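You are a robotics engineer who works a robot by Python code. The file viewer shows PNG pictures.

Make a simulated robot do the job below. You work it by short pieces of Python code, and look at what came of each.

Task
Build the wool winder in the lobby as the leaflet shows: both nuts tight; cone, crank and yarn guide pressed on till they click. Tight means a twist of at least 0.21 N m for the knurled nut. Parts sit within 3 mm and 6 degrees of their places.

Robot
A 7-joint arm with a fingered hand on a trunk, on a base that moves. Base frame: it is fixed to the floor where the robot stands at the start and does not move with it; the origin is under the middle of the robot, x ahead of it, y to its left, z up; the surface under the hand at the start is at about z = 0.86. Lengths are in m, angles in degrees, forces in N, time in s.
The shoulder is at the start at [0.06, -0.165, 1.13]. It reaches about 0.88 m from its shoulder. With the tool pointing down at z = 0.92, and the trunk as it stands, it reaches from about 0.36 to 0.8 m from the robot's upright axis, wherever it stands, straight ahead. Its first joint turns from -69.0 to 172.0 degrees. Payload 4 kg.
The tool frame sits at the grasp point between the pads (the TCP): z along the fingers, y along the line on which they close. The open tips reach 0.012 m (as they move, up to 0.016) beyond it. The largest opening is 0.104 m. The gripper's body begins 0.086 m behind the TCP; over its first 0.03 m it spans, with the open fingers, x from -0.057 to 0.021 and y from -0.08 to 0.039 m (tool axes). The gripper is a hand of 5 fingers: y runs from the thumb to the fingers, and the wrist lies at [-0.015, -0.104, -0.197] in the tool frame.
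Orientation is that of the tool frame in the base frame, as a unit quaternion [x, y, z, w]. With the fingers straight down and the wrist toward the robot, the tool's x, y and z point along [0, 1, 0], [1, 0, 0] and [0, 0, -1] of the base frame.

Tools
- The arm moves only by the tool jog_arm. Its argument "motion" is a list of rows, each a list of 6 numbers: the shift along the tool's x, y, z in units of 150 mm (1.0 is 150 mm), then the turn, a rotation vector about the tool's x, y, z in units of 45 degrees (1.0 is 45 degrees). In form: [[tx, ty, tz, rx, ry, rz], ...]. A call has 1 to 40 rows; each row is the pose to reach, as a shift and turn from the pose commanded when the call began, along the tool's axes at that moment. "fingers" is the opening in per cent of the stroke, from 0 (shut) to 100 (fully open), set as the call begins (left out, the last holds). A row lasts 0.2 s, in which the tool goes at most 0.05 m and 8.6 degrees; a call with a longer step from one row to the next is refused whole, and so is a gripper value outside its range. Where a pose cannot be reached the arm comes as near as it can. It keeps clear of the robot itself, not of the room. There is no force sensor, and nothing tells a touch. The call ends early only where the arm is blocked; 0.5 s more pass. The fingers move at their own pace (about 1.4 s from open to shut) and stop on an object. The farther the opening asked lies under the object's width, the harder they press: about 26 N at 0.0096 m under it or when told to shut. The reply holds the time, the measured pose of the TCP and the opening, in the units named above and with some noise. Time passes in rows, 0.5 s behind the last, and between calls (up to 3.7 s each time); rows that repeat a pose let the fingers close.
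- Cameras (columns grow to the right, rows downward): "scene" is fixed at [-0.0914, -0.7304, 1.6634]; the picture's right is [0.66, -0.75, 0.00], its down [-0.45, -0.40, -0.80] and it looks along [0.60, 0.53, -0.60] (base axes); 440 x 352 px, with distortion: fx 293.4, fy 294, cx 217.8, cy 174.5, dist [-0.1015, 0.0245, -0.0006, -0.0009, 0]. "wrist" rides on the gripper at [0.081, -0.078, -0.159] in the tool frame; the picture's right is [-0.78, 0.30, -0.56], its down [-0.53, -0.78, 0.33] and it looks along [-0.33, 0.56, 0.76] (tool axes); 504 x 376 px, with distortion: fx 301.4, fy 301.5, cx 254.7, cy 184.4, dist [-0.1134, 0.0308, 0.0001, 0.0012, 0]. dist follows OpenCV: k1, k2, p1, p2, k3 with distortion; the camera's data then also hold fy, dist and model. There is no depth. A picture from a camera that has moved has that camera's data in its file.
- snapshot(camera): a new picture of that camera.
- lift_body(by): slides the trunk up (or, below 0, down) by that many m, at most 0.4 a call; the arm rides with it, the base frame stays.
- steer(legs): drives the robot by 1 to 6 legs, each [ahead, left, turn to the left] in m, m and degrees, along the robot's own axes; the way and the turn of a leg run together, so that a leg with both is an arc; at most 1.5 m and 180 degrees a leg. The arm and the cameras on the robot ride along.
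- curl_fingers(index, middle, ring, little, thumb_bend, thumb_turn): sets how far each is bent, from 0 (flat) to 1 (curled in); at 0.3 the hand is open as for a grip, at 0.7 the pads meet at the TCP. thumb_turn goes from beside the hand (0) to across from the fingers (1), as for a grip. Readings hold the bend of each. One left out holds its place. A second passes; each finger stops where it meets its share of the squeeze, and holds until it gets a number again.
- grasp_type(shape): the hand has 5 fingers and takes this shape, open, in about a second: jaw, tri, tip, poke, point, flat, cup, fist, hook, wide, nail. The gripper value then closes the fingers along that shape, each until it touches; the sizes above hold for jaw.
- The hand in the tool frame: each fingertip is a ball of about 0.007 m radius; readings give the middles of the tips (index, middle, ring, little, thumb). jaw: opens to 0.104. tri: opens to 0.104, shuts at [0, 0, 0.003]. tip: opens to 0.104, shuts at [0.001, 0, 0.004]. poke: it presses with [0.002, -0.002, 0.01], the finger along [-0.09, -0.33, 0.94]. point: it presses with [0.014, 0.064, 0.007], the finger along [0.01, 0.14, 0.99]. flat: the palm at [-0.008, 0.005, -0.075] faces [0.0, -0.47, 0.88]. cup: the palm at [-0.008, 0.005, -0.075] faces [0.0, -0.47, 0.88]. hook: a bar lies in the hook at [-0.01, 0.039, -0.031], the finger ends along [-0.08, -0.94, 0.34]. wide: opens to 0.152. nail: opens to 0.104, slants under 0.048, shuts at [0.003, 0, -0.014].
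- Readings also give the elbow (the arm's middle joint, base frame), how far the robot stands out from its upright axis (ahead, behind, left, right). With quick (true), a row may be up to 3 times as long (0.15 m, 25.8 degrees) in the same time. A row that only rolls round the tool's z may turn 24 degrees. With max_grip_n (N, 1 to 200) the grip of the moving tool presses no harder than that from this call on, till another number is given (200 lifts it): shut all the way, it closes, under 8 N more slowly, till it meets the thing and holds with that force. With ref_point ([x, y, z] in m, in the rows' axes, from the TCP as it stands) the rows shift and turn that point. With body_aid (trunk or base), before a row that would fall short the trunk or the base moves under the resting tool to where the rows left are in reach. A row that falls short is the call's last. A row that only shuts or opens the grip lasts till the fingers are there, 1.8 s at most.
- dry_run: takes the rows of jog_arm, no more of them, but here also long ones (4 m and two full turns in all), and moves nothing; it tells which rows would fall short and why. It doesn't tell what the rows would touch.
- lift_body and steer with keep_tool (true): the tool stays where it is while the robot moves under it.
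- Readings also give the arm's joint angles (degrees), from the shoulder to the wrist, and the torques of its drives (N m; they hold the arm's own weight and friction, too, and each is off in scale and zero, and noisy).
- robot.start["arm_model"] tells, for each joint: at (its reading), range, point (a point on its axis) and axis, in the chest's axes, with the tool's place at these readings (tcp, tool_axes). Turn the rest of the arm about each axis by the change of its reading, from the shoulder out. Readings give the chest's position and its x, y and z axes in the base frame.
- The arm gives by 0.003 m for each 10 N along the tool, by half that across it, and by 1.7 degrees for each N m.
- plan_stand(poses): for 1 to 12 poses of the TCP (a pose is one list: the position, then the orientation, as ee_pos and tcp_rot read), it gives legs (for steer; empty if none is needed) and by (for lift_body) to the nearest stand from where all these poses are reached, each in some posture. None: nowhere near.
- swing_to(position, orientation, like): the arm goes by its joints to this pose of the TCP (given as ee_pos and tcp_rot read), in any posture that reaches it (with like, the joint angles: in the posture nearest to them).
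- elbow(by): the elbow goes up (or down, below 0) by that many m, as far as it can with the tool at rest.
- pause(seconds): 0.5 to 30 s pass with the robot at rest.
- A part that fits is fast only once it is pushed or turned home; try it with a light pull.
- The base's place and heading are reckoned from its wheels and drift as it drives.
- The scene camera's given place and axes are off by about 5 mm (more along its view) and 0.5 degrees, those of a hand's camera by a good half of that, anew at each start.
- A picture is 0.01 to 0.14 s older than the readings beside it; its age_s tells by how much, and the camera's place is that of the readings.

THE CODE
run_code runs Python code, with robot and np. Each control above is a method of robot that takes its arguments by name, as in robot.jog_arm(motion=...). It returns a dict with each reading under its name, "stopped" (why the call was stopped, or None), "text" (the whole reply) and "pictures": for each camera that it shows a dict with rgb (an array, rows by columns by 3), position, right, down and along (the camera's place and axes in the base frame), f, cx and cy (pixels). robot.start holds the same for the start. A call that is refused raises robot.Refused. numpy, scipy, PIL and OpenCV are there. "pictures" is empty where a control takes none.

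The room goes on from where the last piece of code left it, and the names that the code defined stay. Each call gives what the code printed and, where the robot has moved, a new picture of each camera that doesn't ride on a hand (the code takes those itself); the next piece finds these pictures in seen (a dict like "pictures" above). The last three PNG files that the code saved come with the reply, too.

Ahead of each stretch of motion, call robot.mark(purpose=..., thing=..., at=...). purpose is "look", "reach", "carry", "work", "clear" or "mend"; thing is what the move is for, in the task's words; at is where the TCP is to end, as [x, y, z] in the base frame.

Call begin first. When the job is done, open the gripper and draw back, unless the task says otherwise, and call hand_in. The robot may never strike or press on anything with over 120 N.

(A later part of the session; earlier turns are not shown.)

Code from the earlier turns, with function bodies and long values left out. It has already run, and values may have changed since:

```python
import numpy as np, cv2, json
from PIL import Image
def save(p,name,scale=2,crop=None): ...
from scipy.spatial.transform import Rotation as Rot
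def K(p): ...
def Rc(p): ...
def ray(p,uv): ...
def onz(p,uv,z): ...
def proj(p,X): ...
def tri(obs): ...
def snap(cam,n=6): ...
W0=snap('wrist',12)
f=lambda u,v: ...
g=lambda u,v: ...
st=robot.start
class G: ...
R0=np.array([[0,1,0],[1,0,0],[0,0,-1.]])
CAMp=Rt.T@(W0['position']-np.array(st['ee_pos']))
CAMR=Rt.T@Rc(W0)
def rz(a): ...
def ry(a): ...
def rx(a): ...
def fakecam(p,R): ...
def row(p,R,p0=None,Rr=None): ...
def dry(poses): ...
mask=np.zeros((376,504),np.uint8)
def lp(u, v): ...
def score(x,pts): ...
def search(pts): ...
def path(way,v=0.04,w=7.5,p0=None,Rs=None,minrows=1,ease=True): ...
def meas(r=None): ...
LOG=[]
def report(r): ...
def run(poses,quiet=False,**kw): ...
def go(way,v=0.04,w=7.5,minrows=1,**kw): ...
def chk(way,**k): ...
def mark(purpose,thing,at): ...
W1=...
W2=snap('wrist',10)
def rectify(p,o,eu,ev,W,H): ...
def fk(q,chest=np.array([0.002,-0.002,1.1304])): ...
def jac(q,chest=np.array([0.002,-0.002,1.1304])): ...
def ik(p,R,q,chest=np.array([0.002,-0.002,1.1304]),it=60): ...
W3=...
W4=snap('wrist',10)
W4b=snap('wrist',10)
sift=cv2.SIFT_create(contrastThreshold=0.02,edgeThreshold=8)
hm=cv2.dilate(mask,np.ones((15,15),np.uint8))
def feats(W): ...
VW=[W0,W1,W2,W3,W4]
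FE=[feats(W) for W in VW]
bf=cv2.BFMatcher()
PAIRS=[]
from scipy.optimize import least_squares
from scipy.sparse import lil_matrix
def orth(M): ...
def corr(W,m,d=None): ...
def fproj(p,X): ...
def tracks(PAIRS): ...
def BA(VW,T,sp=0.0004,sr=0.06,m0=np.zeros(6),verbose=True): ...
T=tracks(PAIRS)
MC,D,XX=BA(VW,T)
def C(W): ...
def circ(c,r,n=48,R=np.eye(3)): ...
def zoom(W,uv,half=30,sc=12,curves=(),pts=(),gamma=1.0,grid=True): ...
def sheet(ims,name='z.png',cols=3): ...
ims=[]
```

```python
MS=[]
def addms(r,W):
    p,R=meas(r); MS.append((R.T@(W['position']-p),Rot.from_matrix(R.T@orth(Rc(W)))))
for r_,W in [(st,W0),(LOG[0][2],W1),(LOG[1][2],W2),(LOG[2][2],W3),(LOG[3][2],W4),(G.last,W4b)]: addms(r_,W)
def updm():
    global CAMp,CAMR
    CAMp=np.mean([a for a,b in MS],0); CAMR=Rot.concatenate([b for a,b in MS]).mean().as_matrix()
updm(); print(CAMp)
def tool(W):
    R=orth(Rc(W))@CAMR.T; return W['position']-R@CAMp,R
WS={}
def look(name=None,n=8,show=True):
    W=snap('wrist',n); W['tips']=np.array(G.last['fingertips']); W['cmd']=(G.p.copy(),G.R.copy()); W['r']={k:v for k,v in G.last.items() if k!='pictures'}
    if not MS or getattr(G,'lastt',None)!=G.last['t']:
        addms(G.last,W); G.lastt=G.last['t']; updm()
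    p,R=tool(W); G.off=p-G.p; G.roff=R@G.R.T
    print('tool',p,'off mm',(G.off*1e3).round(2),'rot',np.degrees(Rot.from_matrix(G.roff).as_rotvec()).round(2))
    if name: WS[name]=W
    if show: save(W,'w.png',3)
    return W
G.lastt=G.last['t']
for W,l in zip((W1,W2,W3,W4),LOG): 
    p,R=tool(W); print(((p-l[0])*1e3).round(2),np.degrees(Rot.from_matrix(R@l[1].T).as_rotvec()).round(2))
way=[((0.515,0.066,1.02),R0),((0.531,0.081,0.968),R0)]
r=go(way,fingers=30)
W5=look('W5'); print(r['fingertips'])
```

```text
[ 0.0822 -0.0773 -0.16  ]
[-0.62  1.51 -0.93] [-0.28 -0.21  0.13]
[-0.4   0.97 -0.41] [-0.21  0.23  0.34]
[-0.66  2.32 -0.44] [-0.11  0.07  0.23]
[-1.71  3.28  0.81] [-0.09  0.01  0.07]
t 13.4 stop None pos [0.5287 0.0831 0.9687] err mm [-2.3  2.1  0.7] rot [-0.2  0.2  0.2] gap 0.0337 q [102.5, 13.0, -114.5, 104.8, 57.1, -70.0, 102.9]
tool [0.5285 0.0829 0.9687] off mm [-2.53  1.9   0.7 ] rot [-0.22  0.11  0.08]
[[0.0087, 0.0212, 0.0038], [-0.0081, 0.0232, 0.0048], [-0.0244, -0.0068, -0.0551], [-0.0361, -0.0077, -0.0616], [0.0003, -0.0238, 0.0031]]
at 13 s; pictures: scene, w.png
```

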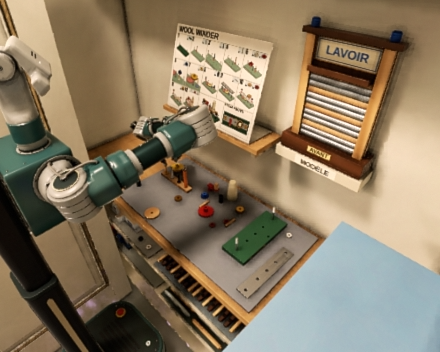

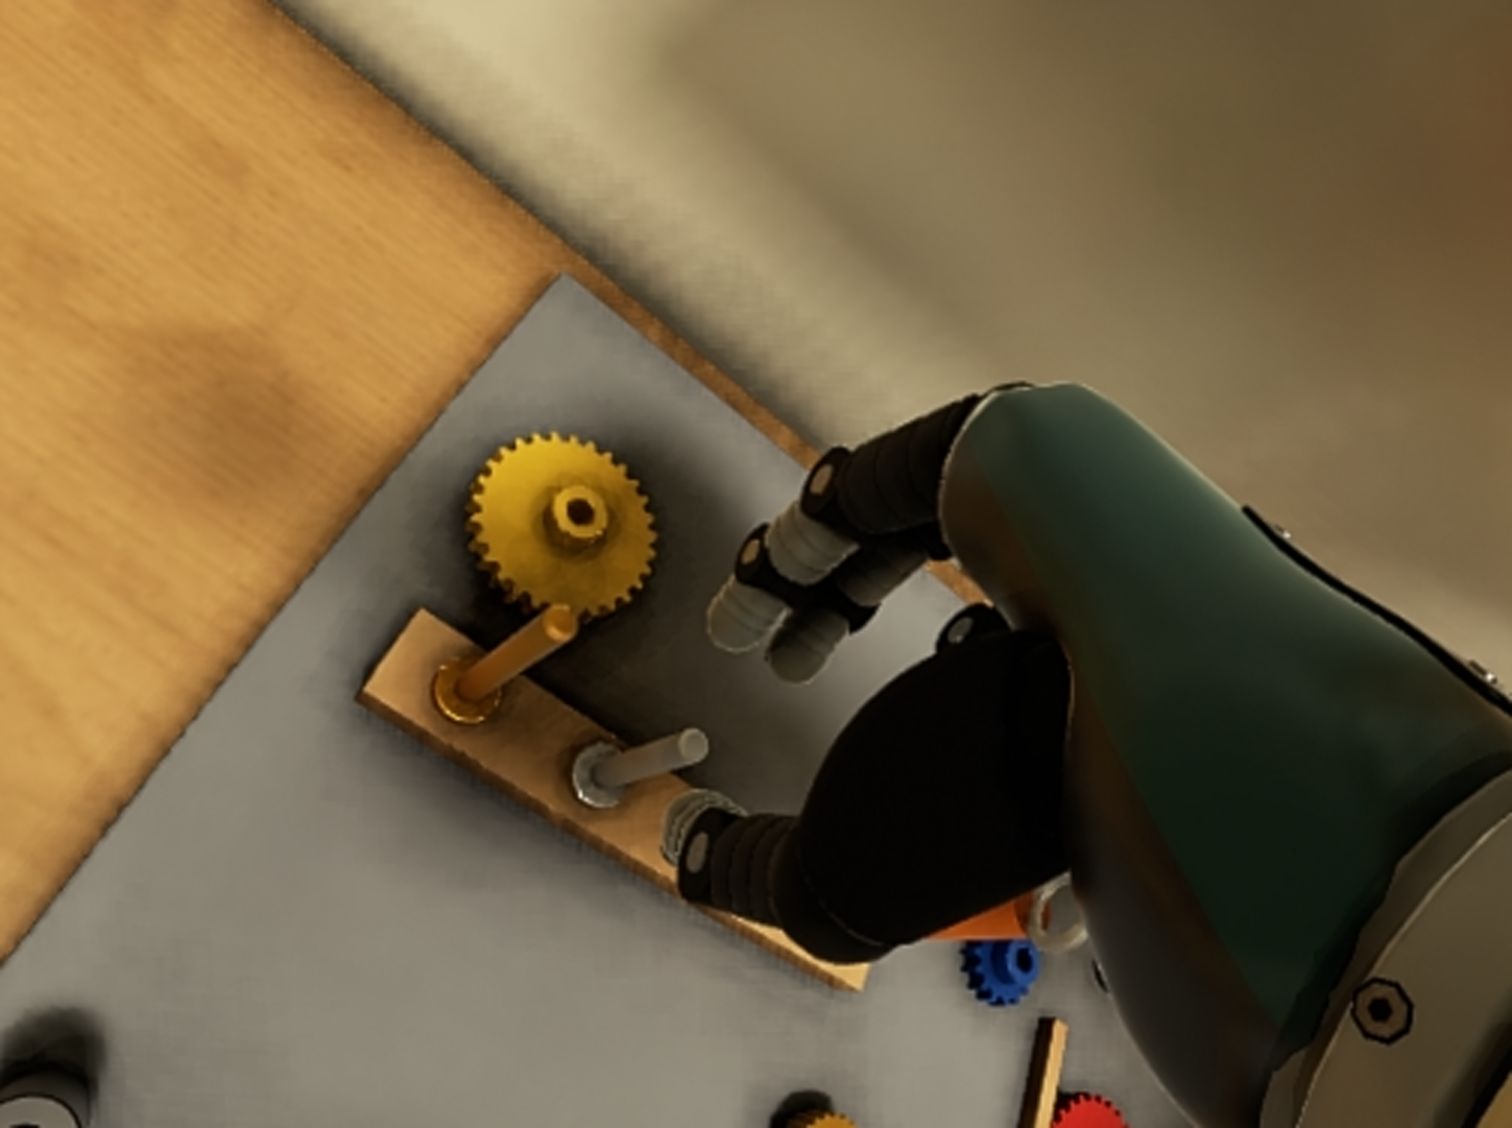

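```python
from scipy.ndimage import map_coordinates, gaussian_filter
def axR(a,b): return Rot.from_rotvec([a,b,0]).as_matrix()
def rev_edges(cam,c,Rm,cyls,n=60,skip=()):
    """cyls: list of (r0,z0,r1,z1[,rin]); returns 3D points, tangents, ids, visibility"""
    o=Rm.T@(cam-c); P=[];Tn=[];I=[]
    a=np.linspace(0,2*np.pi,n,endpoint=False); cs,sn=np.cos(a),np.sin(a)
    for k,cy in enumerate(cyls):
        r0,z0,r1,z1=cy[:4]
        L=[(r0,z0,'b'),(r1,z1,'t')]+([(cy[4],z1,'i')] if len(cy)>4 and cy[4] else [])
        for r,z,tag in L:
            if f'{k}{tag}' in skip: continue
            P.append(np.c_[r*cs,r*sn,0*a+z]);Tn.append(np.c_[-sn,cs,0*a]);I+= [f'{k}{tag}']*n
        if f'{k}s' in skip: continue
        d=np.hypot(o[0],o[1]); ph=np.arctan2(o[1],o[0]); rr=r0+(r1-r0)*(o[2]-z0)/((z1-z0) or 1e-9)
        dl=np.arccos(np.clip(rr/d,-1,1)); t=np.linspace(0.06,.94,n//3)
        for s in (-1,1):
            u=np.array([np.cos(ph+s*dl),np.sin(ph+s*dl),0]); A=u*r0+[0,0,z0];B=u*r1+[0,0,z1]
            P.append(A+(B-A)*t[:,None]);Tn.append(np.tile((B-A)/(np.linalg.norm(B-A)+1e-12),(len(t),1)));I+=[f'{k}s']*len(t)
    P=np.vstack(P);Tn=np.vstack(Tn)
    return P@Rm.T+c,Tn@Rm.T,np.array(I),P,o
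def rev_vis(P,o,cyls):
    d=o-P; d/=np.linalg.norm(d,axis=1,keepdims=True); s=np.arange(0.0006,0.13,0.0005)
    Q=P[:,None]+d[:,None]*s[None,:,None]; rad=np.hypot(Q[...,0],Q[...,1]); z=Q[...,2]; hit=np.zeros(len(P),bool)
    for cy in cyls:
        r0,z0,r1,z1=cy[:4]
        hit|=((z>z0+1e-4)&(z<z1-1e-4)&(rad<r0+(r1-r0)*(z-z0)/((z1-z0) or 1e-9)-1.5e-4)).any(1)
    return ~hit
def edge_find(W,uv,nr,rng_,gam=0.7):
    key=('g',gam)
    if key not in W: W[key]=(W['rgb']/255.)**gam
    im=W[key]; s=np.arange(-rng_-.75,rng_+.76,0.25); Q=uv[:,None]+nr[:,None]*s[None,:,None]; tg=np.c_[-nr[:,1],nr[:,0]]
    pr=sum(np.stack([map_coordinates(im[...,k],[Q[...,1]+o*tg[:,None,1],Q[...,0]+o*tg[:,None,0]],order=3,mode='nearest',prefilter=True) for k in range(3)],-1) for o in (-.6,0,.6))/3
    gr=np.linalg.norm(pr[:,4:]-pr[:,:-4],axis=2); sc=s[2:-2]
    gw=gr*np.exp(-.5*(sc/(rng_*1.2))**2); k=np.clip(gw.argmax(1),1,len(sc)-2); i=np.arange(len(uv))
    a,b,c=gr[i,k-1],gr[i,k],gr[i,k+1]; den=a-2*b+c; dl=np.where(den<-1e-9,(a-c)/(2*np.where(den<-1e-9,den,-1)),0)
    ok=(b>=a*.995)&(b>=c*.995)
    return sc[k]+np.clip(dl,-1,1)*.25,b*ok
def polymask(polys,sc=3):
    m=np.zeros((376,504),np.uint8)
    for p in polys: cv2.fillPoly(m,[np.round(np.array(p)/sc).astype(np.int32)],1)
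    return cv2.dilate(m,np.ones((3,3),np.uint8))
BODY=[(945,470),(980,385),(1090,380),(1260,510),(1512,690),(1512,1128),(1150,1128),(1070,890),(880,955),(790,880),(800,790),(850,700),(940,650),(945,610),(980,600),(945,550)]
def fit(views,model,x0,sig,ranges=(3,2,1.3,1.0),thr=0.035,show=True,half=None,sc=None,name='z.png',gamma=.75,verbose=True,cols=3):
    """model(x,W)->list of (c,Rm,cyls,skip); x0 dict; sig dict of prior sds for free params"""
    x=dict(x0); keys=list(sig); sg=np.array([sig[k] for k in keys]); b0=np.array([x0[k] for k in keys],float); z=np.zeros(len(keys))
    def mk(z): y=dict(x0); y.update(zip(keys,b0+z*sg)); return y
    def pts(y,W,vis=False):
        out=[];Ts=[];V=[]
        for c,Rm,cyls,skip in model(y,W):
            P,Tn,I,Pl,o=rev_edges(W['position'],np.array(c,float),Rm,cyls,skip=skip); out.append(P);Ts.append(Tn)
            if vis: V.append(rev_vis(Pl,o,cyls))
        return (np.vstack(out),np.vstack(Ts),np.concatenate(V)) if vis else np.vstack(out)
    for rg in ranges:
        y=mk(z); obs=[]
        for W in views:
            P,Tn,V=pts(y,W,True); uv=fproj(W,P); tg=fproj(W,P+Tn*1e-4)-uv; tg/=np.linalg.norm(tg,axis=1,keepdims=True)+1e-12; nr=np.c_[-tg[:,1],tg[:,0]]
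            V&=(uv[:,0]>2)&(uv[:,0]<501)&(uv[:,1]>2)&(uv[:,1]<373)
            mk_=W.get('mask')
            if mk_ is not None: V&=mk_[np.clip(uv[:,1].round().astype(int),0,375),np.clip(uv[:,0].round().astype(int),0,503)]==0
            idx=np.where(V)[0]
            if len(idx)==0: obs.append((idx,uv[idx],nr[idx],np.zeros(0),uv[idx],uv)); continue
            d,gs=edge_find(W,uv[idx],nr[idx],rg); ok=gs>thr; i2=idx[ok]
            obs.append((i2,uv[i2]+nr[i2]*d[ok,None],nr[i2],np.sqrt(np.minimum(gs[ok]/0.12,1)),uv[idx],uv))
        def res(z):
            y=mk(z); o=[z]
            for W,(i,q,nr,w,_,_) in zip(views,obs):
                if len(i)==0: continue
                e=((fproj(W,pts(y,W)[i])-q)*nr).sum(1)/(0.3*max(1,rg/1.5)); e2=e*e+1e-12
                o.append(w*e*np.sqrt(np.log1p(e2)/e2)*0.6)
            return np.concatenate(o)
        so=least_squares(res,z,method='lm',diff_step=None,max_nfev=300); z=so.x
    y=mk(z); Cv=np.linalg.inv(so.jac.T@so.jac); sd=np.sqrt(np.diag(Cv))*sg
    if verbose: print(' '.join(f'{k}={y[k]*1e3:.2f}({s*1e3:.2f})' for k,s in zip(keys,sd)),'n',[len(o[0]) for o in obs],'rms',np.sqrt(np.mean(so.fun[len(z):]**2)).round(2))
    ims=[]
    if show:
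        for W,ob in zip(views,obs):
            if len(ob[4])==0: continue
            P,Tn,V=pts(y,W,True); uv=fproj(W,P); ce=(uv.min(0)+uv.max(0))/2; h=half or int((uv.max(0)-uv.min(0)).max()/2+7); s_=sc or max(2,int(540/(2*h)))
            im=zoom(W,ce,h,s_,gamma=gamma); o0=np.round(ce)-h
            used=np.zeros(len(P),bool); used[ob[0]]=True
            for q,u in zip(uv[V],used[V]):
                a=(q-o0+.5)*s_-.5; cv2.circle(im,(int(round(a[0]*16)),int(round(a[1]*16))),16,(0,255,255) if u else (255,0,255),-1,cv2.LINE_AA,4)
            ims.append(im)
        if name: sheet(ims,name,cols)
    G.ims=ims
    return y
I3=np.eye(3)
m_jaw=cv2.dilate(mask,np.ones((3,3),np.uint8))
for W in (W0,W1,W2,W3,W4): W['mask']=m_jaw
W5['mask']=polymask([BODY,[(705,620),(750,530),(830,447),(980,390),(950,560),(880,610),(800,685),(765,660)],[(660,830),(690,788),(745,810),(810,815),(880,960),(830,962),(680,900)]])
def shaft_m(y,W): return [((y['x'],y['y'],y['z']),axR(y['a'],y['b']),[(y['rc'],0,y['rc'],y['hc']),(y['r'],y['hc'],y['r'],y['L'])],('1b',))]
VV=[C(W) for W in (W0,W3,W4,W5)]
SH={}; ims=[]
for n,x_,y_,L in [('steel',.5305,.083,.057),('black',.528,.038,.043),('brass',.533,.128,.078)]:
    SH[n]=fit(VV,shaft_m,dict(x=x_,y=y_,z=.880,a=0,b=0,rc=.009,hc=.004,r=.004,L=L),dict(x=.003,y=.003,z=.003,rc=.001,hc=.001,r=.0005,L=.004,a=.01,b=.01),name=None)
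    ims+=G.ims[-2:]
sheet(ims)
```

```text
x=529.54(0.08) y=84.44(0.06) z=889.68(0.31) rc=8.83(0.04) hc=1.38(0.40) r=4.02(0.04) L=53.75(0.43) a=-5.93(2.44) b=-7.06(2.99) n [133, 59, 104, 187] rms 0.43
x=527.26(0.13) y=39.78(0.09) z=884.75(0.44) rc=8.94(0.06) hc=3.12(0.48) r=3.61(0.06) L=41.00(0.58) a=13.87(3.51) b=-9.01(5.20) n [123, 166, 98, 0] rms 0.44
x=532.97(0.12) y=129.04(0.05) z=887.66(0.53) rc=9.12(0.04) hc=1.82(0.47) r=4.13(0.04) L=65.80(0.65) a=8.91(1.46) b=15.40(3.40) n [171, 0, 119, 178] rms 0.47
at 13 s; pictures: z.png
```

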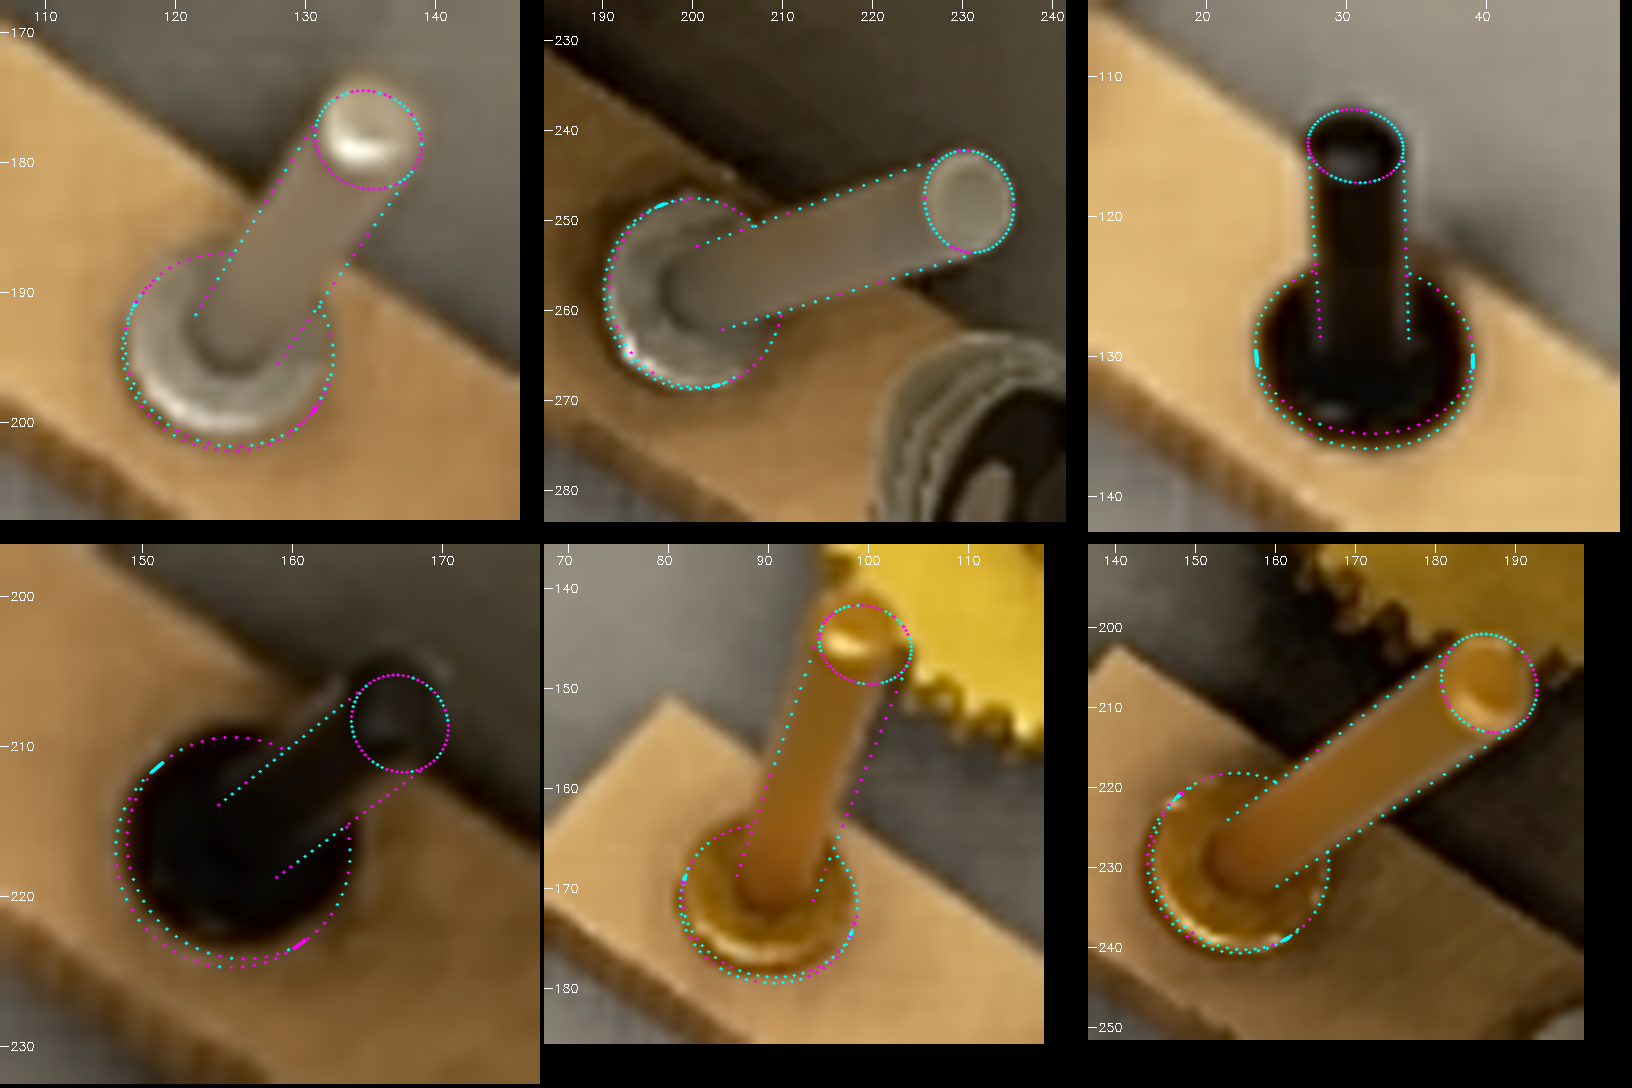

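```python
def ball(W,c,r):
    d=c-W['position']; d/=np.linalg.norm(d); u=np.cross(d,[0,0,1.]); u/=np.linalg.norm(u); v=np.cross(d,u)
    return circ(c,r,32,np.stack([u,v,d],1))
def tipsw(W):
    p,R=tool(W); return W['tips']@R.T+p
def showtips(W,uv=(250,240),half=60,sc=10,extra=(),gamma=.6):
    Wc=C(W); return zoom(Wc,uv,half,sc,[ball(Wc,c,.007) for c in tipsw(W)[[0,1,4]]]+list(extra),gamma=gamma)
W4b['tips']=np.array([[0.0084, 0.058, 0.0031], [-0.0092, 0.0589, 0.0044], [-0.0249, -0.0069, -0.0516], [-0.0358, -0.0086, -0.0551], [-0.0001, -0.0591, 0.0021]])
sheet([showtips(W5,(255,235),65,8),showtips(W4b,(275,165),32,8),showtips(W4b,(215,330),32,8)],cols=2)
```

```text
at 13 s; pictures: none, as the robot has not moved
```

View /workdir/runs/start0/z.png

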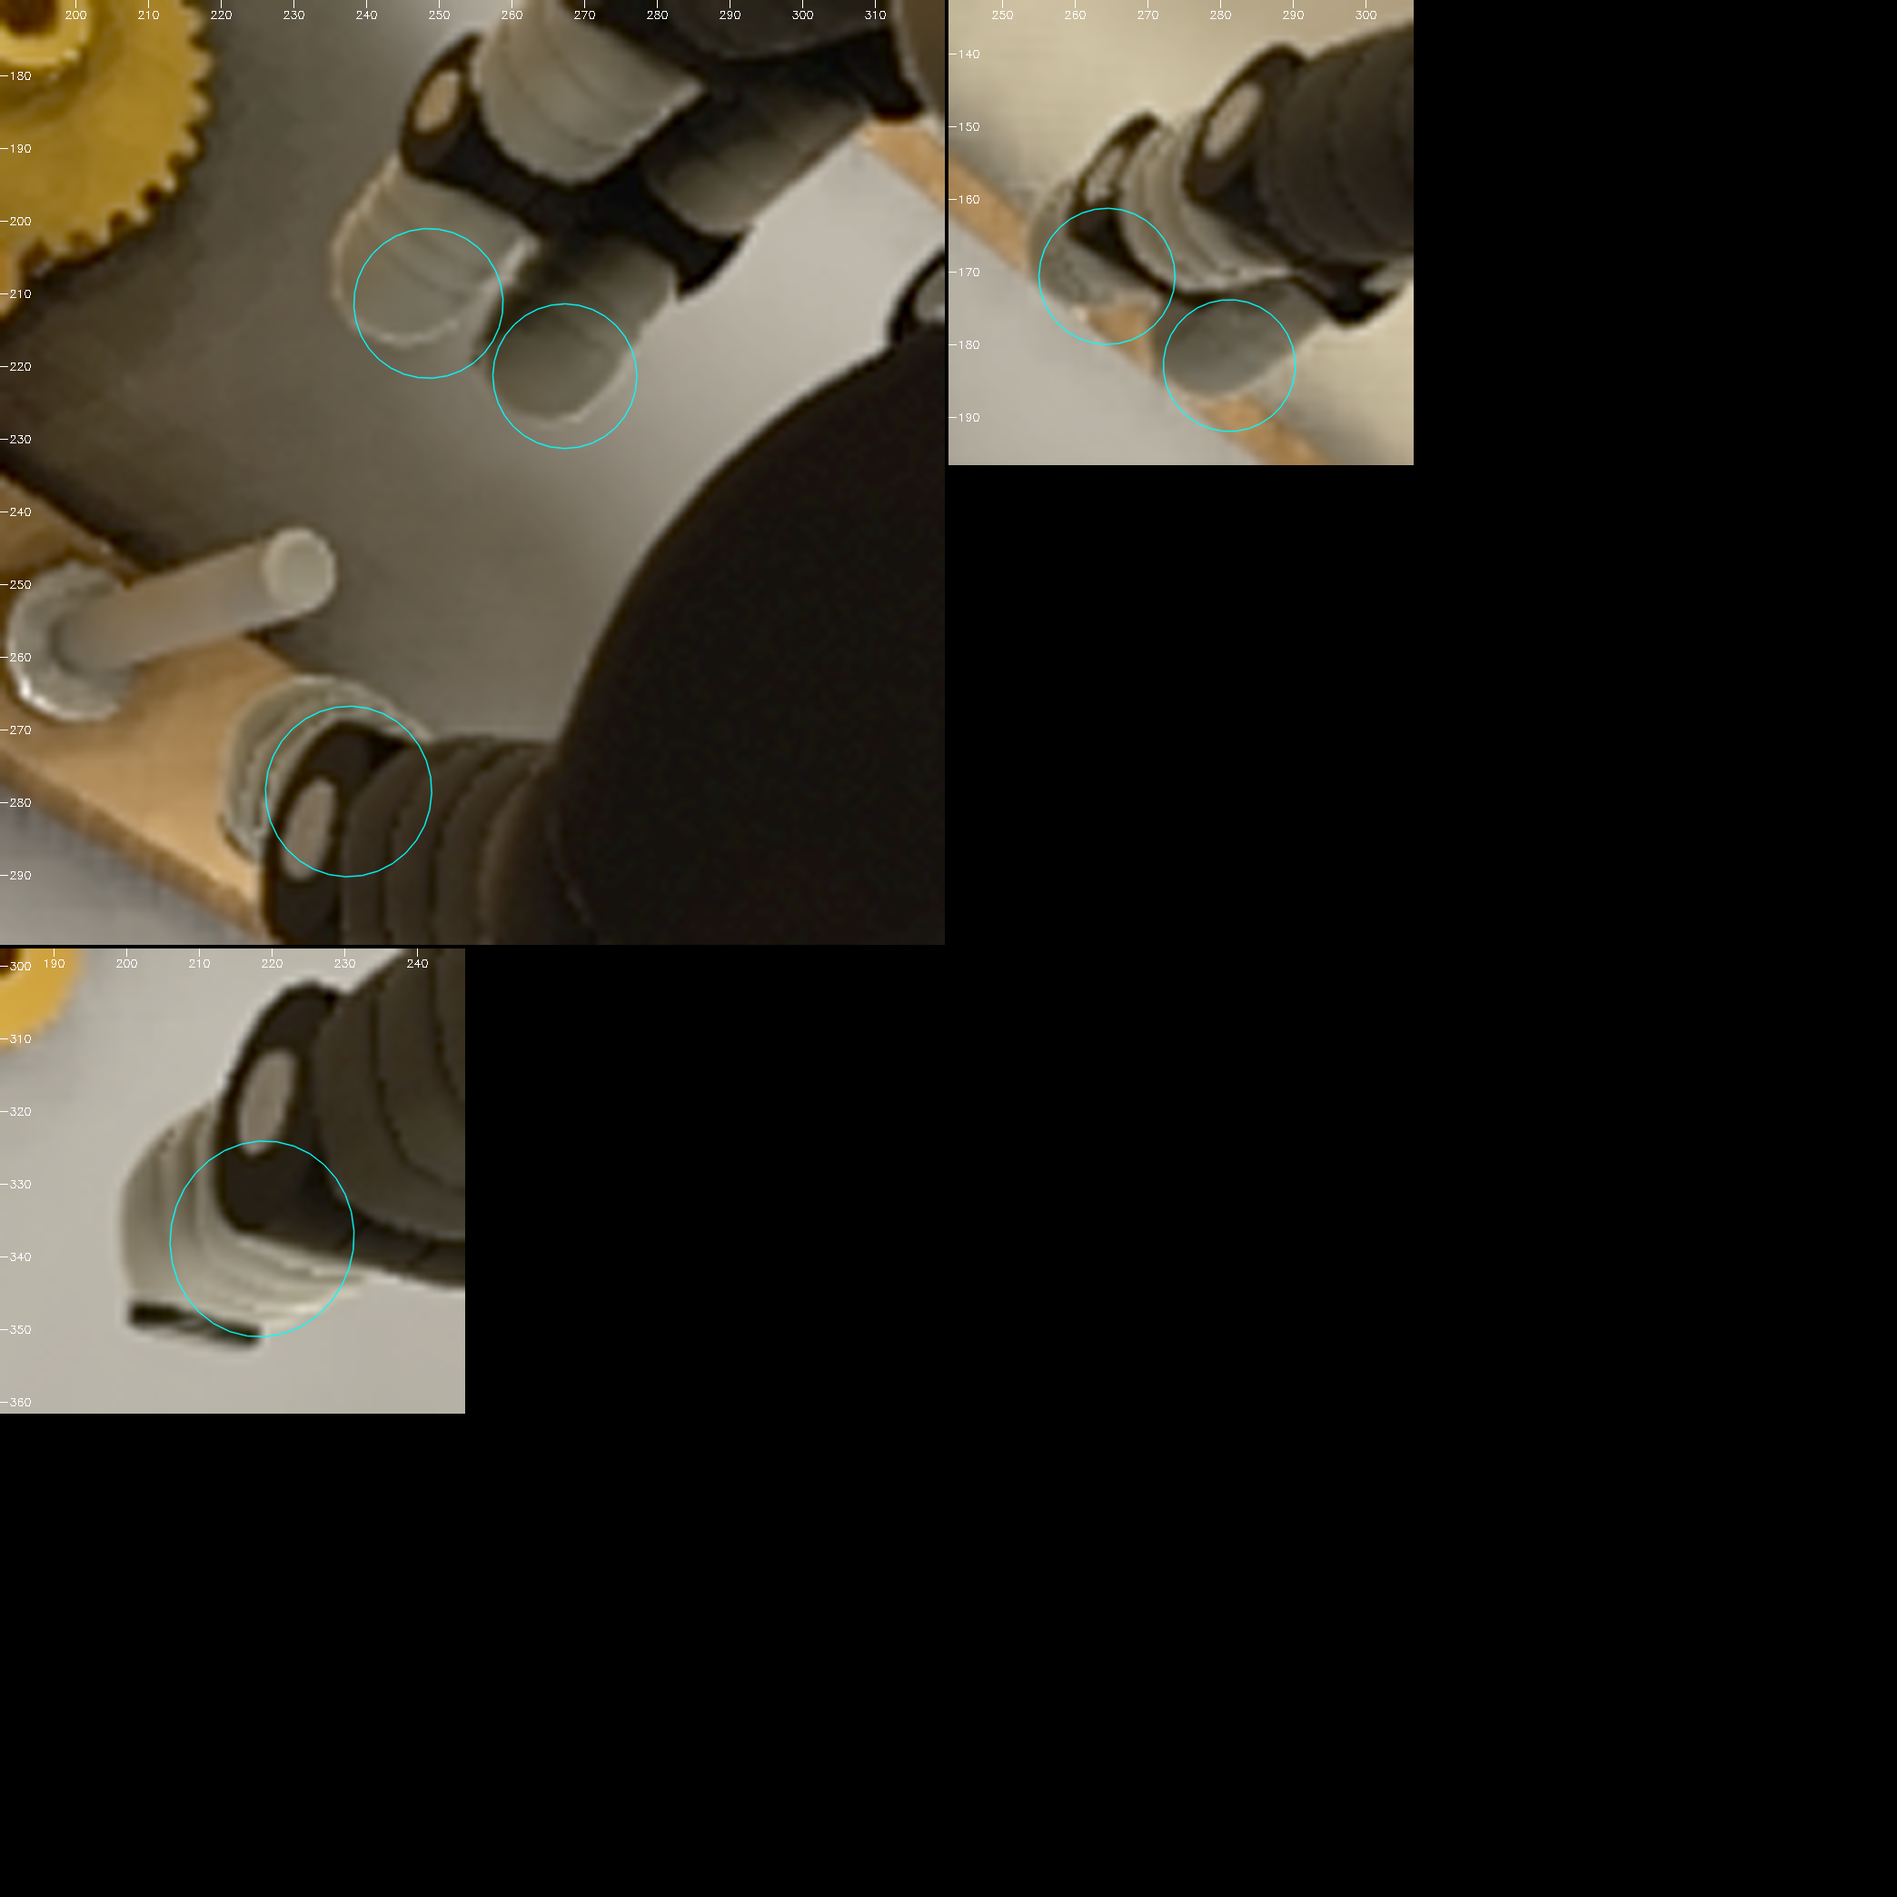

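```python
for a,b in MS: print((a*1e3).round(1), np.degrees(Rot.from_matrix(CAMR.T@b.as_matrix()).as_rotvec()).round(2))
print(CAMR.T)
CAMp=np.array([0.0812,-0.0778,-0.1592])
def updm(): pass
def pairs_for(VW,FE,cands,tol=3):
    out=[]
    for i,j in cands:
        if FE[i][1] is None or FE[j][1] is None: continue
        m=bf.knnMatch(FE[i][1],FE[j][1],k=2); n=0
        for a,b in m:
            if a.distance<0.8*b.distance:
                X,e=tri([(VW[i],FE[i][0][a.queryIdx]),(VW[j],FE[j][0][a.trainIdx])])
                if np.abs(e).max()<tol and 0.25<X[0]<0.75 and 0.85<X[2]<1.7:
                    out.append((i,j,FE[i][0][a.queryIdx],FE[j][0][a.trainIdx],X)); n+=1
        print((i,j,n),end=' ')
    return out
def feats(W):
    gimg=cv2.cvtColor(W['rgb'],cv2.COLOR_RGB2GRAY); gimg=cv2.resize(gimg,None,fx=2,fy=2,interpolation=cv2.INTER_CUBIC)
    hm=cv2.dilate(W['mask'],np.ones((11,11),np.uint8))
    k,d=sift.detectAndCompute(gimg,cv2.resize((1-hm)*255,None,fx=2,fy=2,interpolation=cv2.INTER_NEAREST))
    return np.array([(a.pt[0]-.5-.25,a.pt[1]-.5-.25) for a in k])/2,d
VW.append(W5); FE.append(feats(W5)); PAIRS+=pairs_for(VW,FE,[(0,5),(3,5),(4,5)])
T=tracks(PAIRS)
for sp,sr in [(0.0002,0.03),(0.0007,0.1)]: m,D,XX=BA(VW,T,sp,sr)
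for m in (np.zeros(6),MC):
    print(fproj(corr(W5,m),tipsw(W5)[[0,1,4]]))
```

```text
[  82.5  -77.  -159.8] [-0.12  0.14 -0.16]
[  82.2  -77.4 -159.3] [ 0.   -0.04 -0.04]
[  80.7  -77.  -158.8] [ 0.03 -0.06 -0.04]
[  81.1  -78.2 -159.6] [ 0.   -0.12 -0.05]
[  83.4  -77.3 -161.1] [0.09 0.04 0.15]
[  83.3  -77.  -161.3] [ 0.02 -0.06  0.1 ]
[  82.3  -77.6 -159.8] [-0.02  0.1   0.05]
[[-0.777   0.295  -0.5561]
 [-0.5341 -0.7766  0.3341]
 [-0.3333  0.5566  0.761 ]]
(0, 5, 16) (3, 5, 8) (4, 5, 17) cost 1256.433385477344 2088 mount mm [-1.9954 -1.0704 -1.7019] deg [ 0.0082 -0.0478  0.0171] sd [1.3228 0.7287 0.7744 0.0877 0.0504 0.0509]
[[-0.02  0.16  0.08  0.05 -0.01  0.  ]
 [-0.03 -0.04  0.19 -0.01 -0.02 -0.  ]
 [ 0.03  0.05 -0.19  0.01  0.01  0.01]
 [ 0.06  0.08  0.11  0.02 -0.04 -0.02]
 [-0.21 -0.38 -0.28 -0.08  0.07 -0.02]
 [ 0.16  0.13  0.09  0.01 -0.02  0.03]]
cost 1147.0119857698887 2088 mount mm [-0.3185 -0.2993 -0.4613] deg [-0.0448 -0.039  -0.0349] sd [1.6694 1.1044 1.2301 0.1715 0.1068 0.1188]
[[-0.06  0.09  0.06  0.03 -0.02 -0.01]
 [ 0.02 -0.07  0.51 -0.01  0.    0.01]
 [-0.04  0.15 -0.51  0.04 -0.02  0.02]
 [-0.24  0.19  0.25  0.05 -0.1  -0.05]
 [-0.04 -0.57 -0.37 -0.12  0.1  -0.04]
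 [ 0.37  0.23  0.07  0.    0.06  0.1 ]]
[[247.1297 208.538 ]
 [266.0904 218.7394]
 [235.7906 276.0617]]
[[248.1256 209.6439]
 [266.9551 219.7393]
 [237.0643 276.8276]]
at 13 s; pictures: none, as the robot has not moved
```

```python
MC=np.r_[0.0006,0.0004,-0.0003,np.radians([-0.05,0.05,0])]
print(fproj(C(W5),tipsw(W5)[[0,1,4]]))
VV=[C(W) for W in (W0,W3,W4,W5)]
for n in SH:
    SH[n]=fit(VV,shaft_m,dict(SH[n],a=0,b=0),dict(x=.003,y=.003,z=.003,rc=.001,hc=.001,r=.0005,L=.004),show=False)
p,R=tool(W5); G.off=p-G.p; G.roff=R@G.R.T; print(G.off,np.degrees(Rot.from_matrix(G.roff).as_rotvec()))
RV=np.array([0.,0,0])
def cmd(p,R): return (np.array(p,float)-G.off, G.rfix.T@R)
G.rfix=Rot.from_rotvec(np.radians([-0.18,0.08,0.15])).as_matrix()
s=SH['steel']; tgt=np.array([s['x']-0.0012,s['y']-0.0003,0.930]); print(tgt)
mark('reach','steel shaft',tgt)
r=go([cmd(tgt,R0)],v=0.02,fingers=22)
W6=look('W6'); print(r['fingertips'])
W6['mask']=None
sheet([showtips(W6,(240,245),55,10,[circ((s['x'],s['y'],s['z']+s['L']),.004),circ((s['x'],s['y'],s['z']+s['hc']),.009)])])
```

```text
[[245.9908 207.6472]
 [264.9554 217.8563]
 [234.5728 274.9867]]
x=529.07(0.06) y=82.30(0.05) z=890.49(0.29) rc=8.95(0.04) hc=0.32(0.34) r=4.06(0.04) L=52.12(0.28) n [96, 49, 129, 209] rms 0.43
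x=526.95(0.10) y=36.97(0.05) z=884.17(0.42) rc=9.24(0.06) hc=2.11(0.48) r=3.67(0.06) L=39.34(0.45) n [110, 153, 102, 0] rms 0.41
x=532.36(0.09) y=126.88(0.04) z=889.62(0.33) rc=9.19(0.04) hc=0.37(0.33) r=4.10(0.04) L=66.25(0.28) n [144, 0, 156, 182] rms 0.45
[-0.0021  0.0029  0.0015] [-0.2227  0.1097  0.0802]
[0.5279 0.082  0.93  ]
t 14.4 stop None pos [0.5299 0.0818 0.9297] err mm [-0.1  2.7  1.2] rot [-0.3  0.1  0.3] gap 0.0209 q [98.8, 11.9, -117.5, 103.0, 52.6, -68.0, 105.4]
tool [0.5305 0.0825 0.9296] off mm [0.57 3.38 1.02] rot [-0.31  0.1   0.3 ]
[[0.0077, 0.0181, 0.0033], [-0.009, 0.0187, 0.0043], [-0.0254, -0.0066, -0.0562], [-0.0361, -0.0077, -0.0616], [0.0002, -0.0185, 0.0029]]
at 14 s; pictures: scene, w.png, z.png
```

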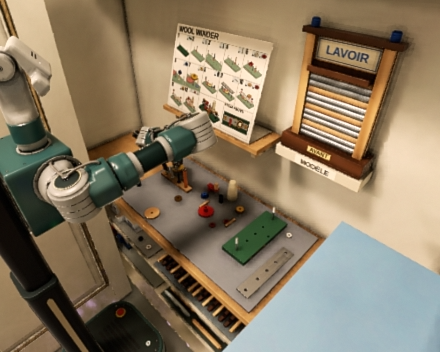

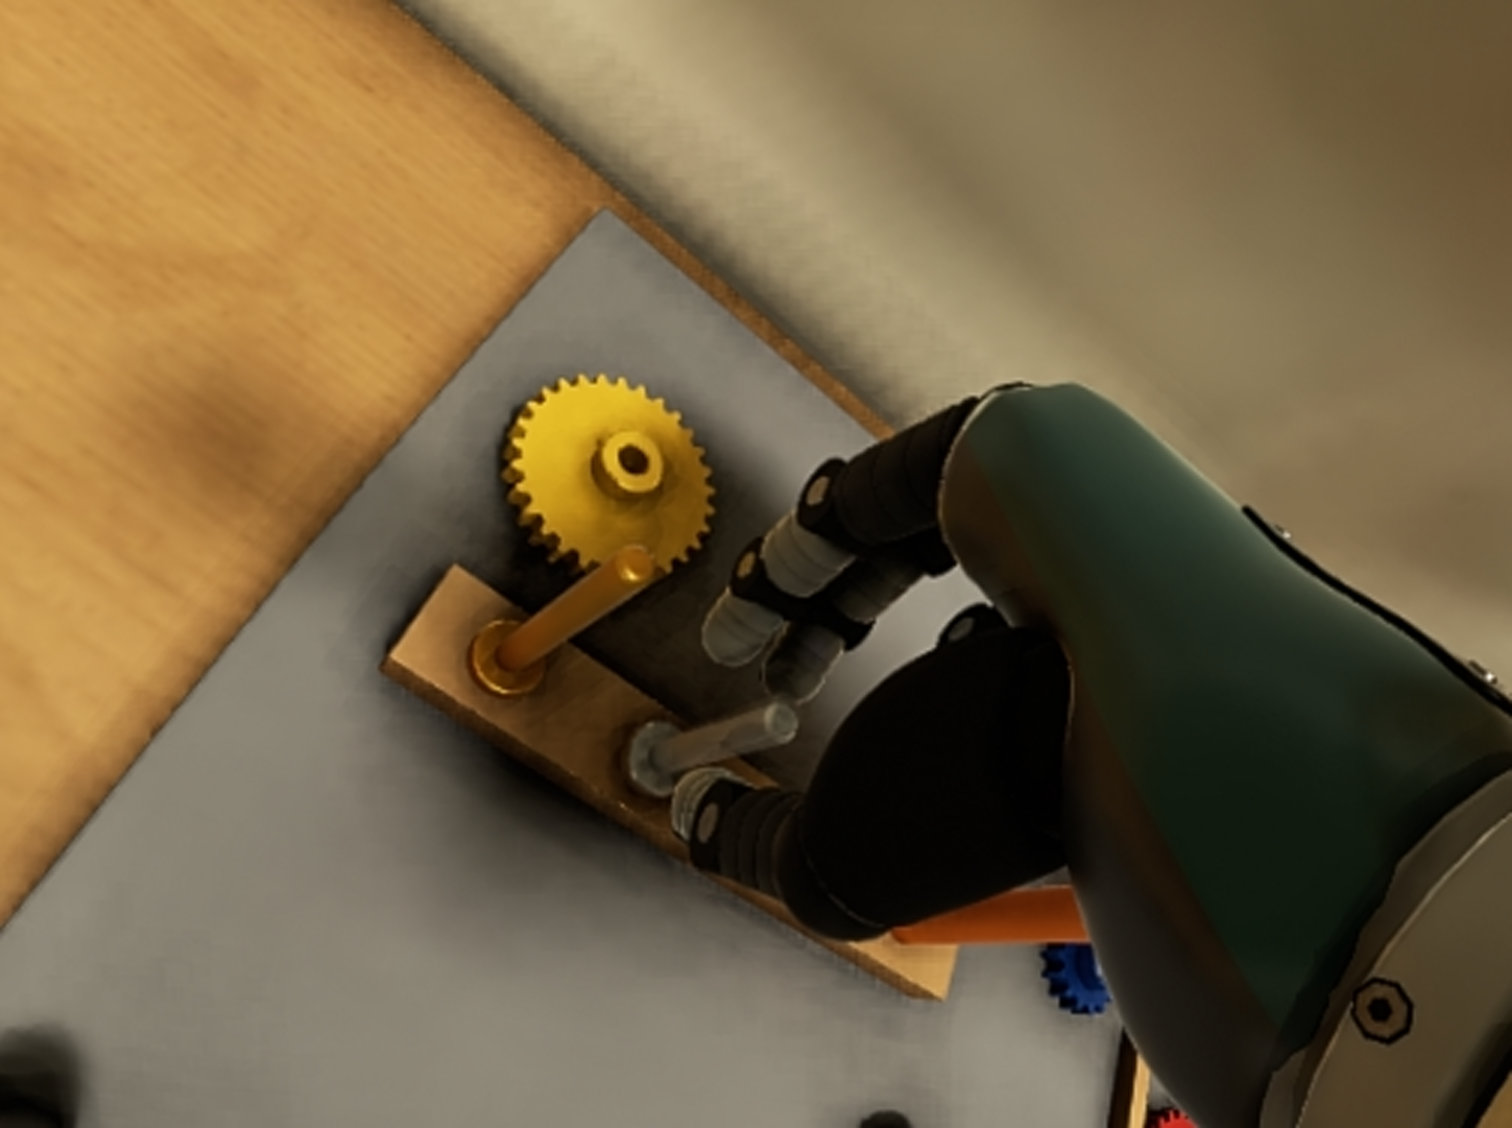

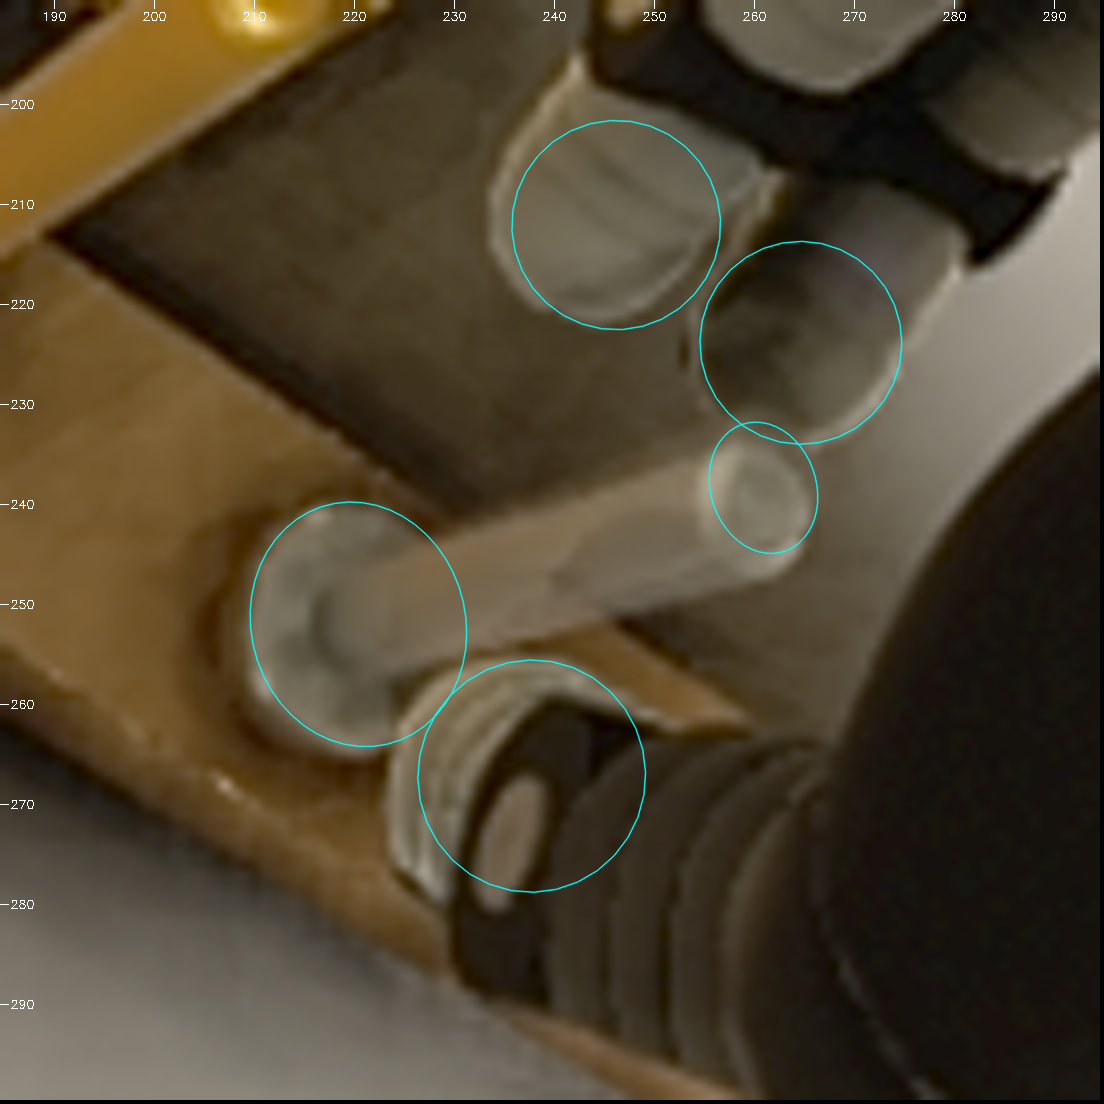

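```python
def hold(n=1,**kw): return run([(G.p.copy(),G.R)]*n,**kw)
def nudge(d,n=1,**kw): return run([(G.p+np.array(d)*(i+1)/n,G.R) for i in range(n)],**kw)
r=nudge((-0.003,0,0))
W7=look('W7',show=False)
print(r['joint torques'])
a=showtips(W7,(240,245),45,10,[circ((s['x'],s['y'],s['z']+s['L']),.004),circ((s['x'],s['y'],s['z']+s['hc']),.009)])
sheet([a])
```

```text
t 15.0 stop None pos [0.5273 0.0803 0.9289] err mm [0.3 1.2 0.4] rot [-0.3  0.1  0.3] gap 0.021 q [98.8, 12.1, -117.5, 103.9, 52.2, -68.4, 106.1]
tool [0.5258 0.0818 0.9305] off mm [-1.18  2.73  1.99] rot [-0.3   0.12  0.21]
[16.33, 0.77, 6.41, -0.71, -0.61, -0.16, 0.05]
at 15 s; pictures: scene, z.png
```

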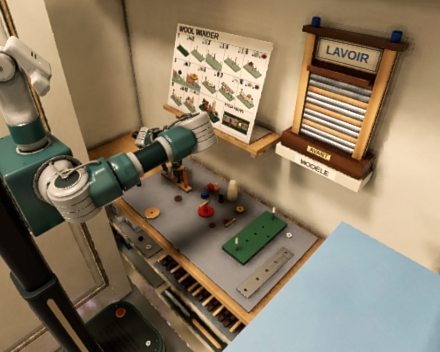

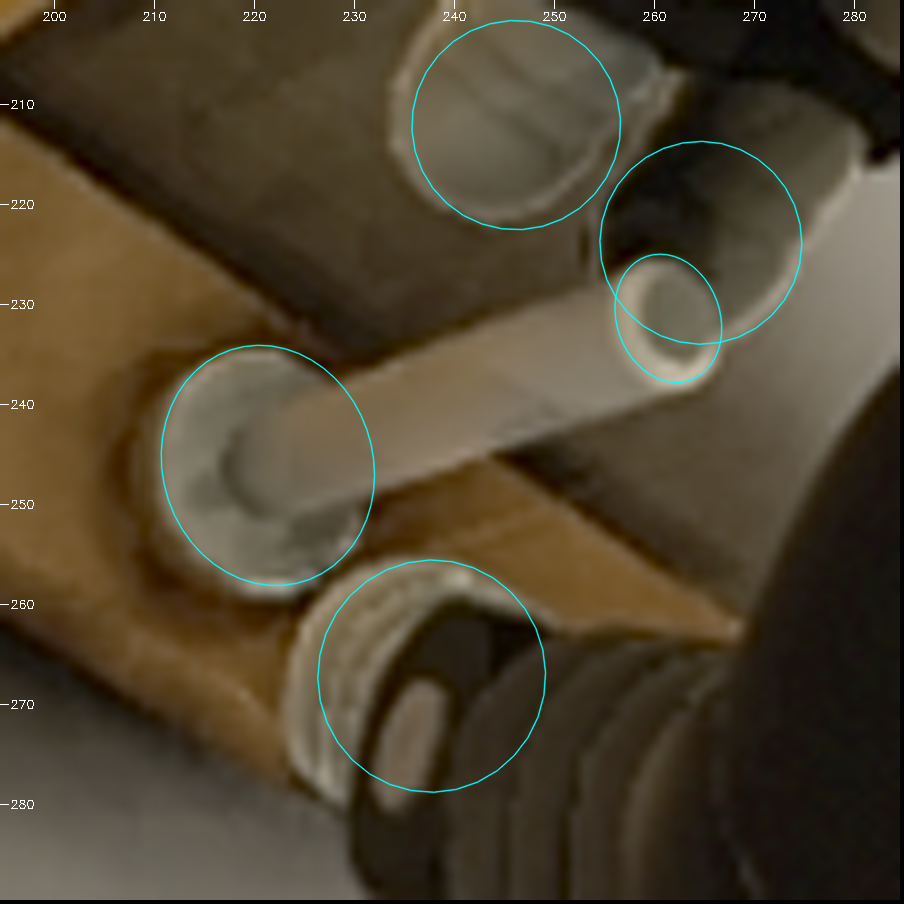

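```python
r=hold(1,fingers=0,max_grip_n=10)
W8=look('W8',show=False)
print(r['fingertips'],r['bend'],r['joint torques'])
a=showtips(W8,(240,240),45,12,[circ((s['x'],s['y'],s['z']+s['L']),.004),circ((s['x'],s['y'],s['z']+s['hc']),.009)])
sheet([a])
```

```text
t 16.3 stop None pos [0.5275 0.0804 0.9286] err mm [0.5 1.3 0.1] rot [-0.3  0.1  0.3] gap 0.0002 q [98.8, 12.1, -117.5, 103.8, 52.2, -68.4, 106.0]
tool [0.526  0.0819 0.9303] off mm [-1.    2.81  1.74] rot [-0.31  0.17  0.22]
[[0.0084, 0.007, 0.0033], [-0.0087, 0.0043, 0.0032], [-0.0249, -0.0068, -0.0568], [-0.0362, -0.0083, -0.0628], [0.0004, -0.0029, 0.0023]] [0.7, 0.71, 0.96, 0.97, 0.7, 1.0] [17.01, 0.26, 6.33, -0.48, -0.7, -0.13, 0.09]
at 16 s; pictures: scene, z.png
```

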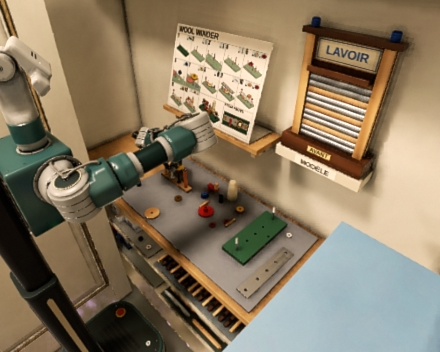

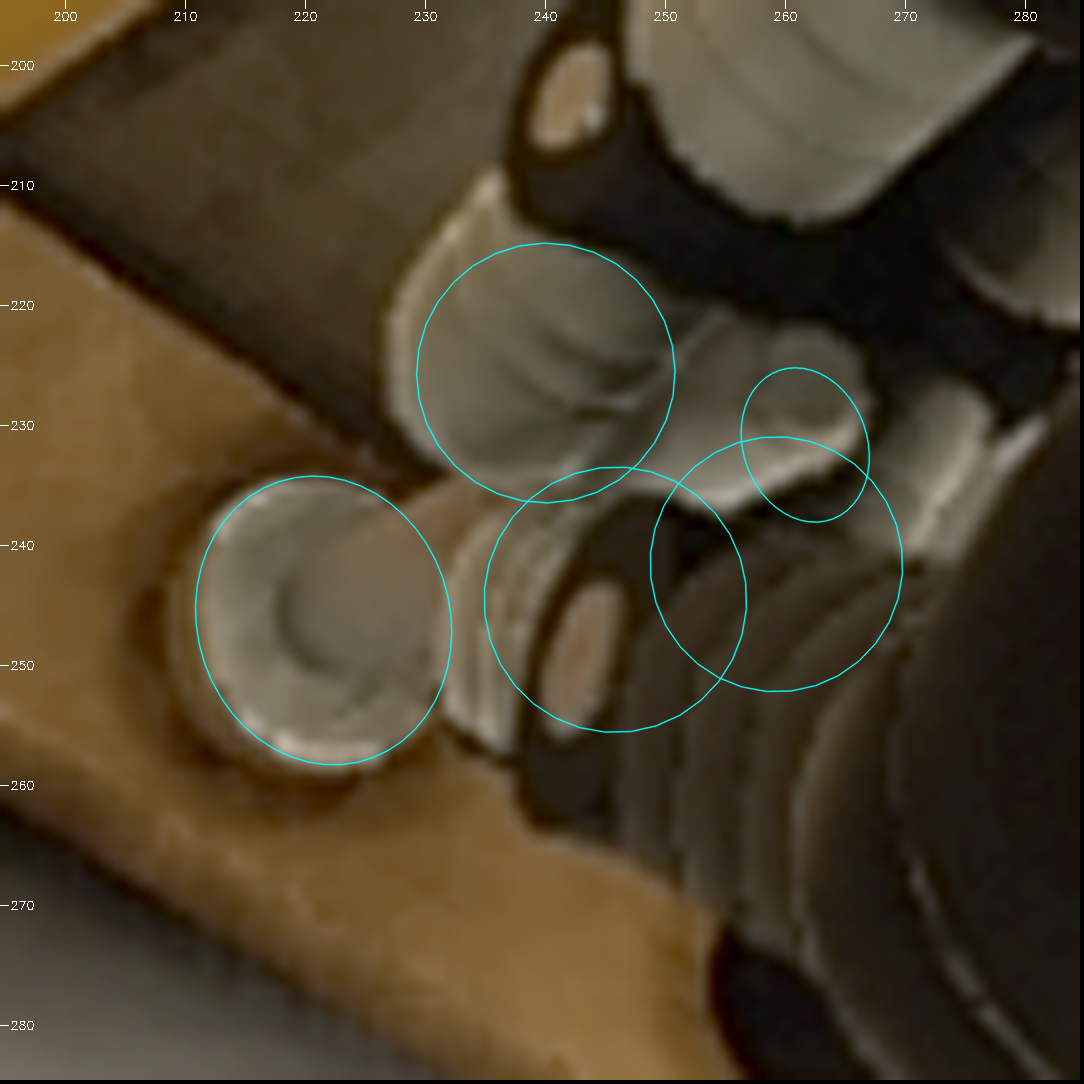

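```python
mark('carry','steel shaft',(0.463,-0.37,0.935))
r=go([(G.p+np.array([0.001,0,0.03]),G.R)],v=0.01)
W9=look('W9')
print(r['fingertips'],r['bend'],r['joint torques'])
a=showtips(W9,(230,240),45,12)
sheet([a])
```

```text
t 17.8 stop None pos [0.5281 0.0801 0.9586] err mm [0.1 1.  0.1] rot [-0.3  0.1  0.3] gap 0.0002 q [101.4, 13.3, -115.1, 104.9, 55.6, -69.7, 103.5]
tool [0.5289 0.081  0.9587] off mm [0.98 1.84 0.16] rot [-0.38  0.07  0.37]
[[0.0087, 0.0044, 0.0025], [-0.009, 0.0032, 0.0017], [-0.0249, -0.0051, -0.0646], [-0.0373, -0.0051, -0.0705], [0.0002, 0.0014, 0.0005]] [0.71, 0.71, 1.0, 1.0, 0.71, 1.0] [17.83, 1.51, 6.82, -1.13, -0.6, -0.14, -0.01]
at 18 s; pictures: scene, w.png, z.png
```

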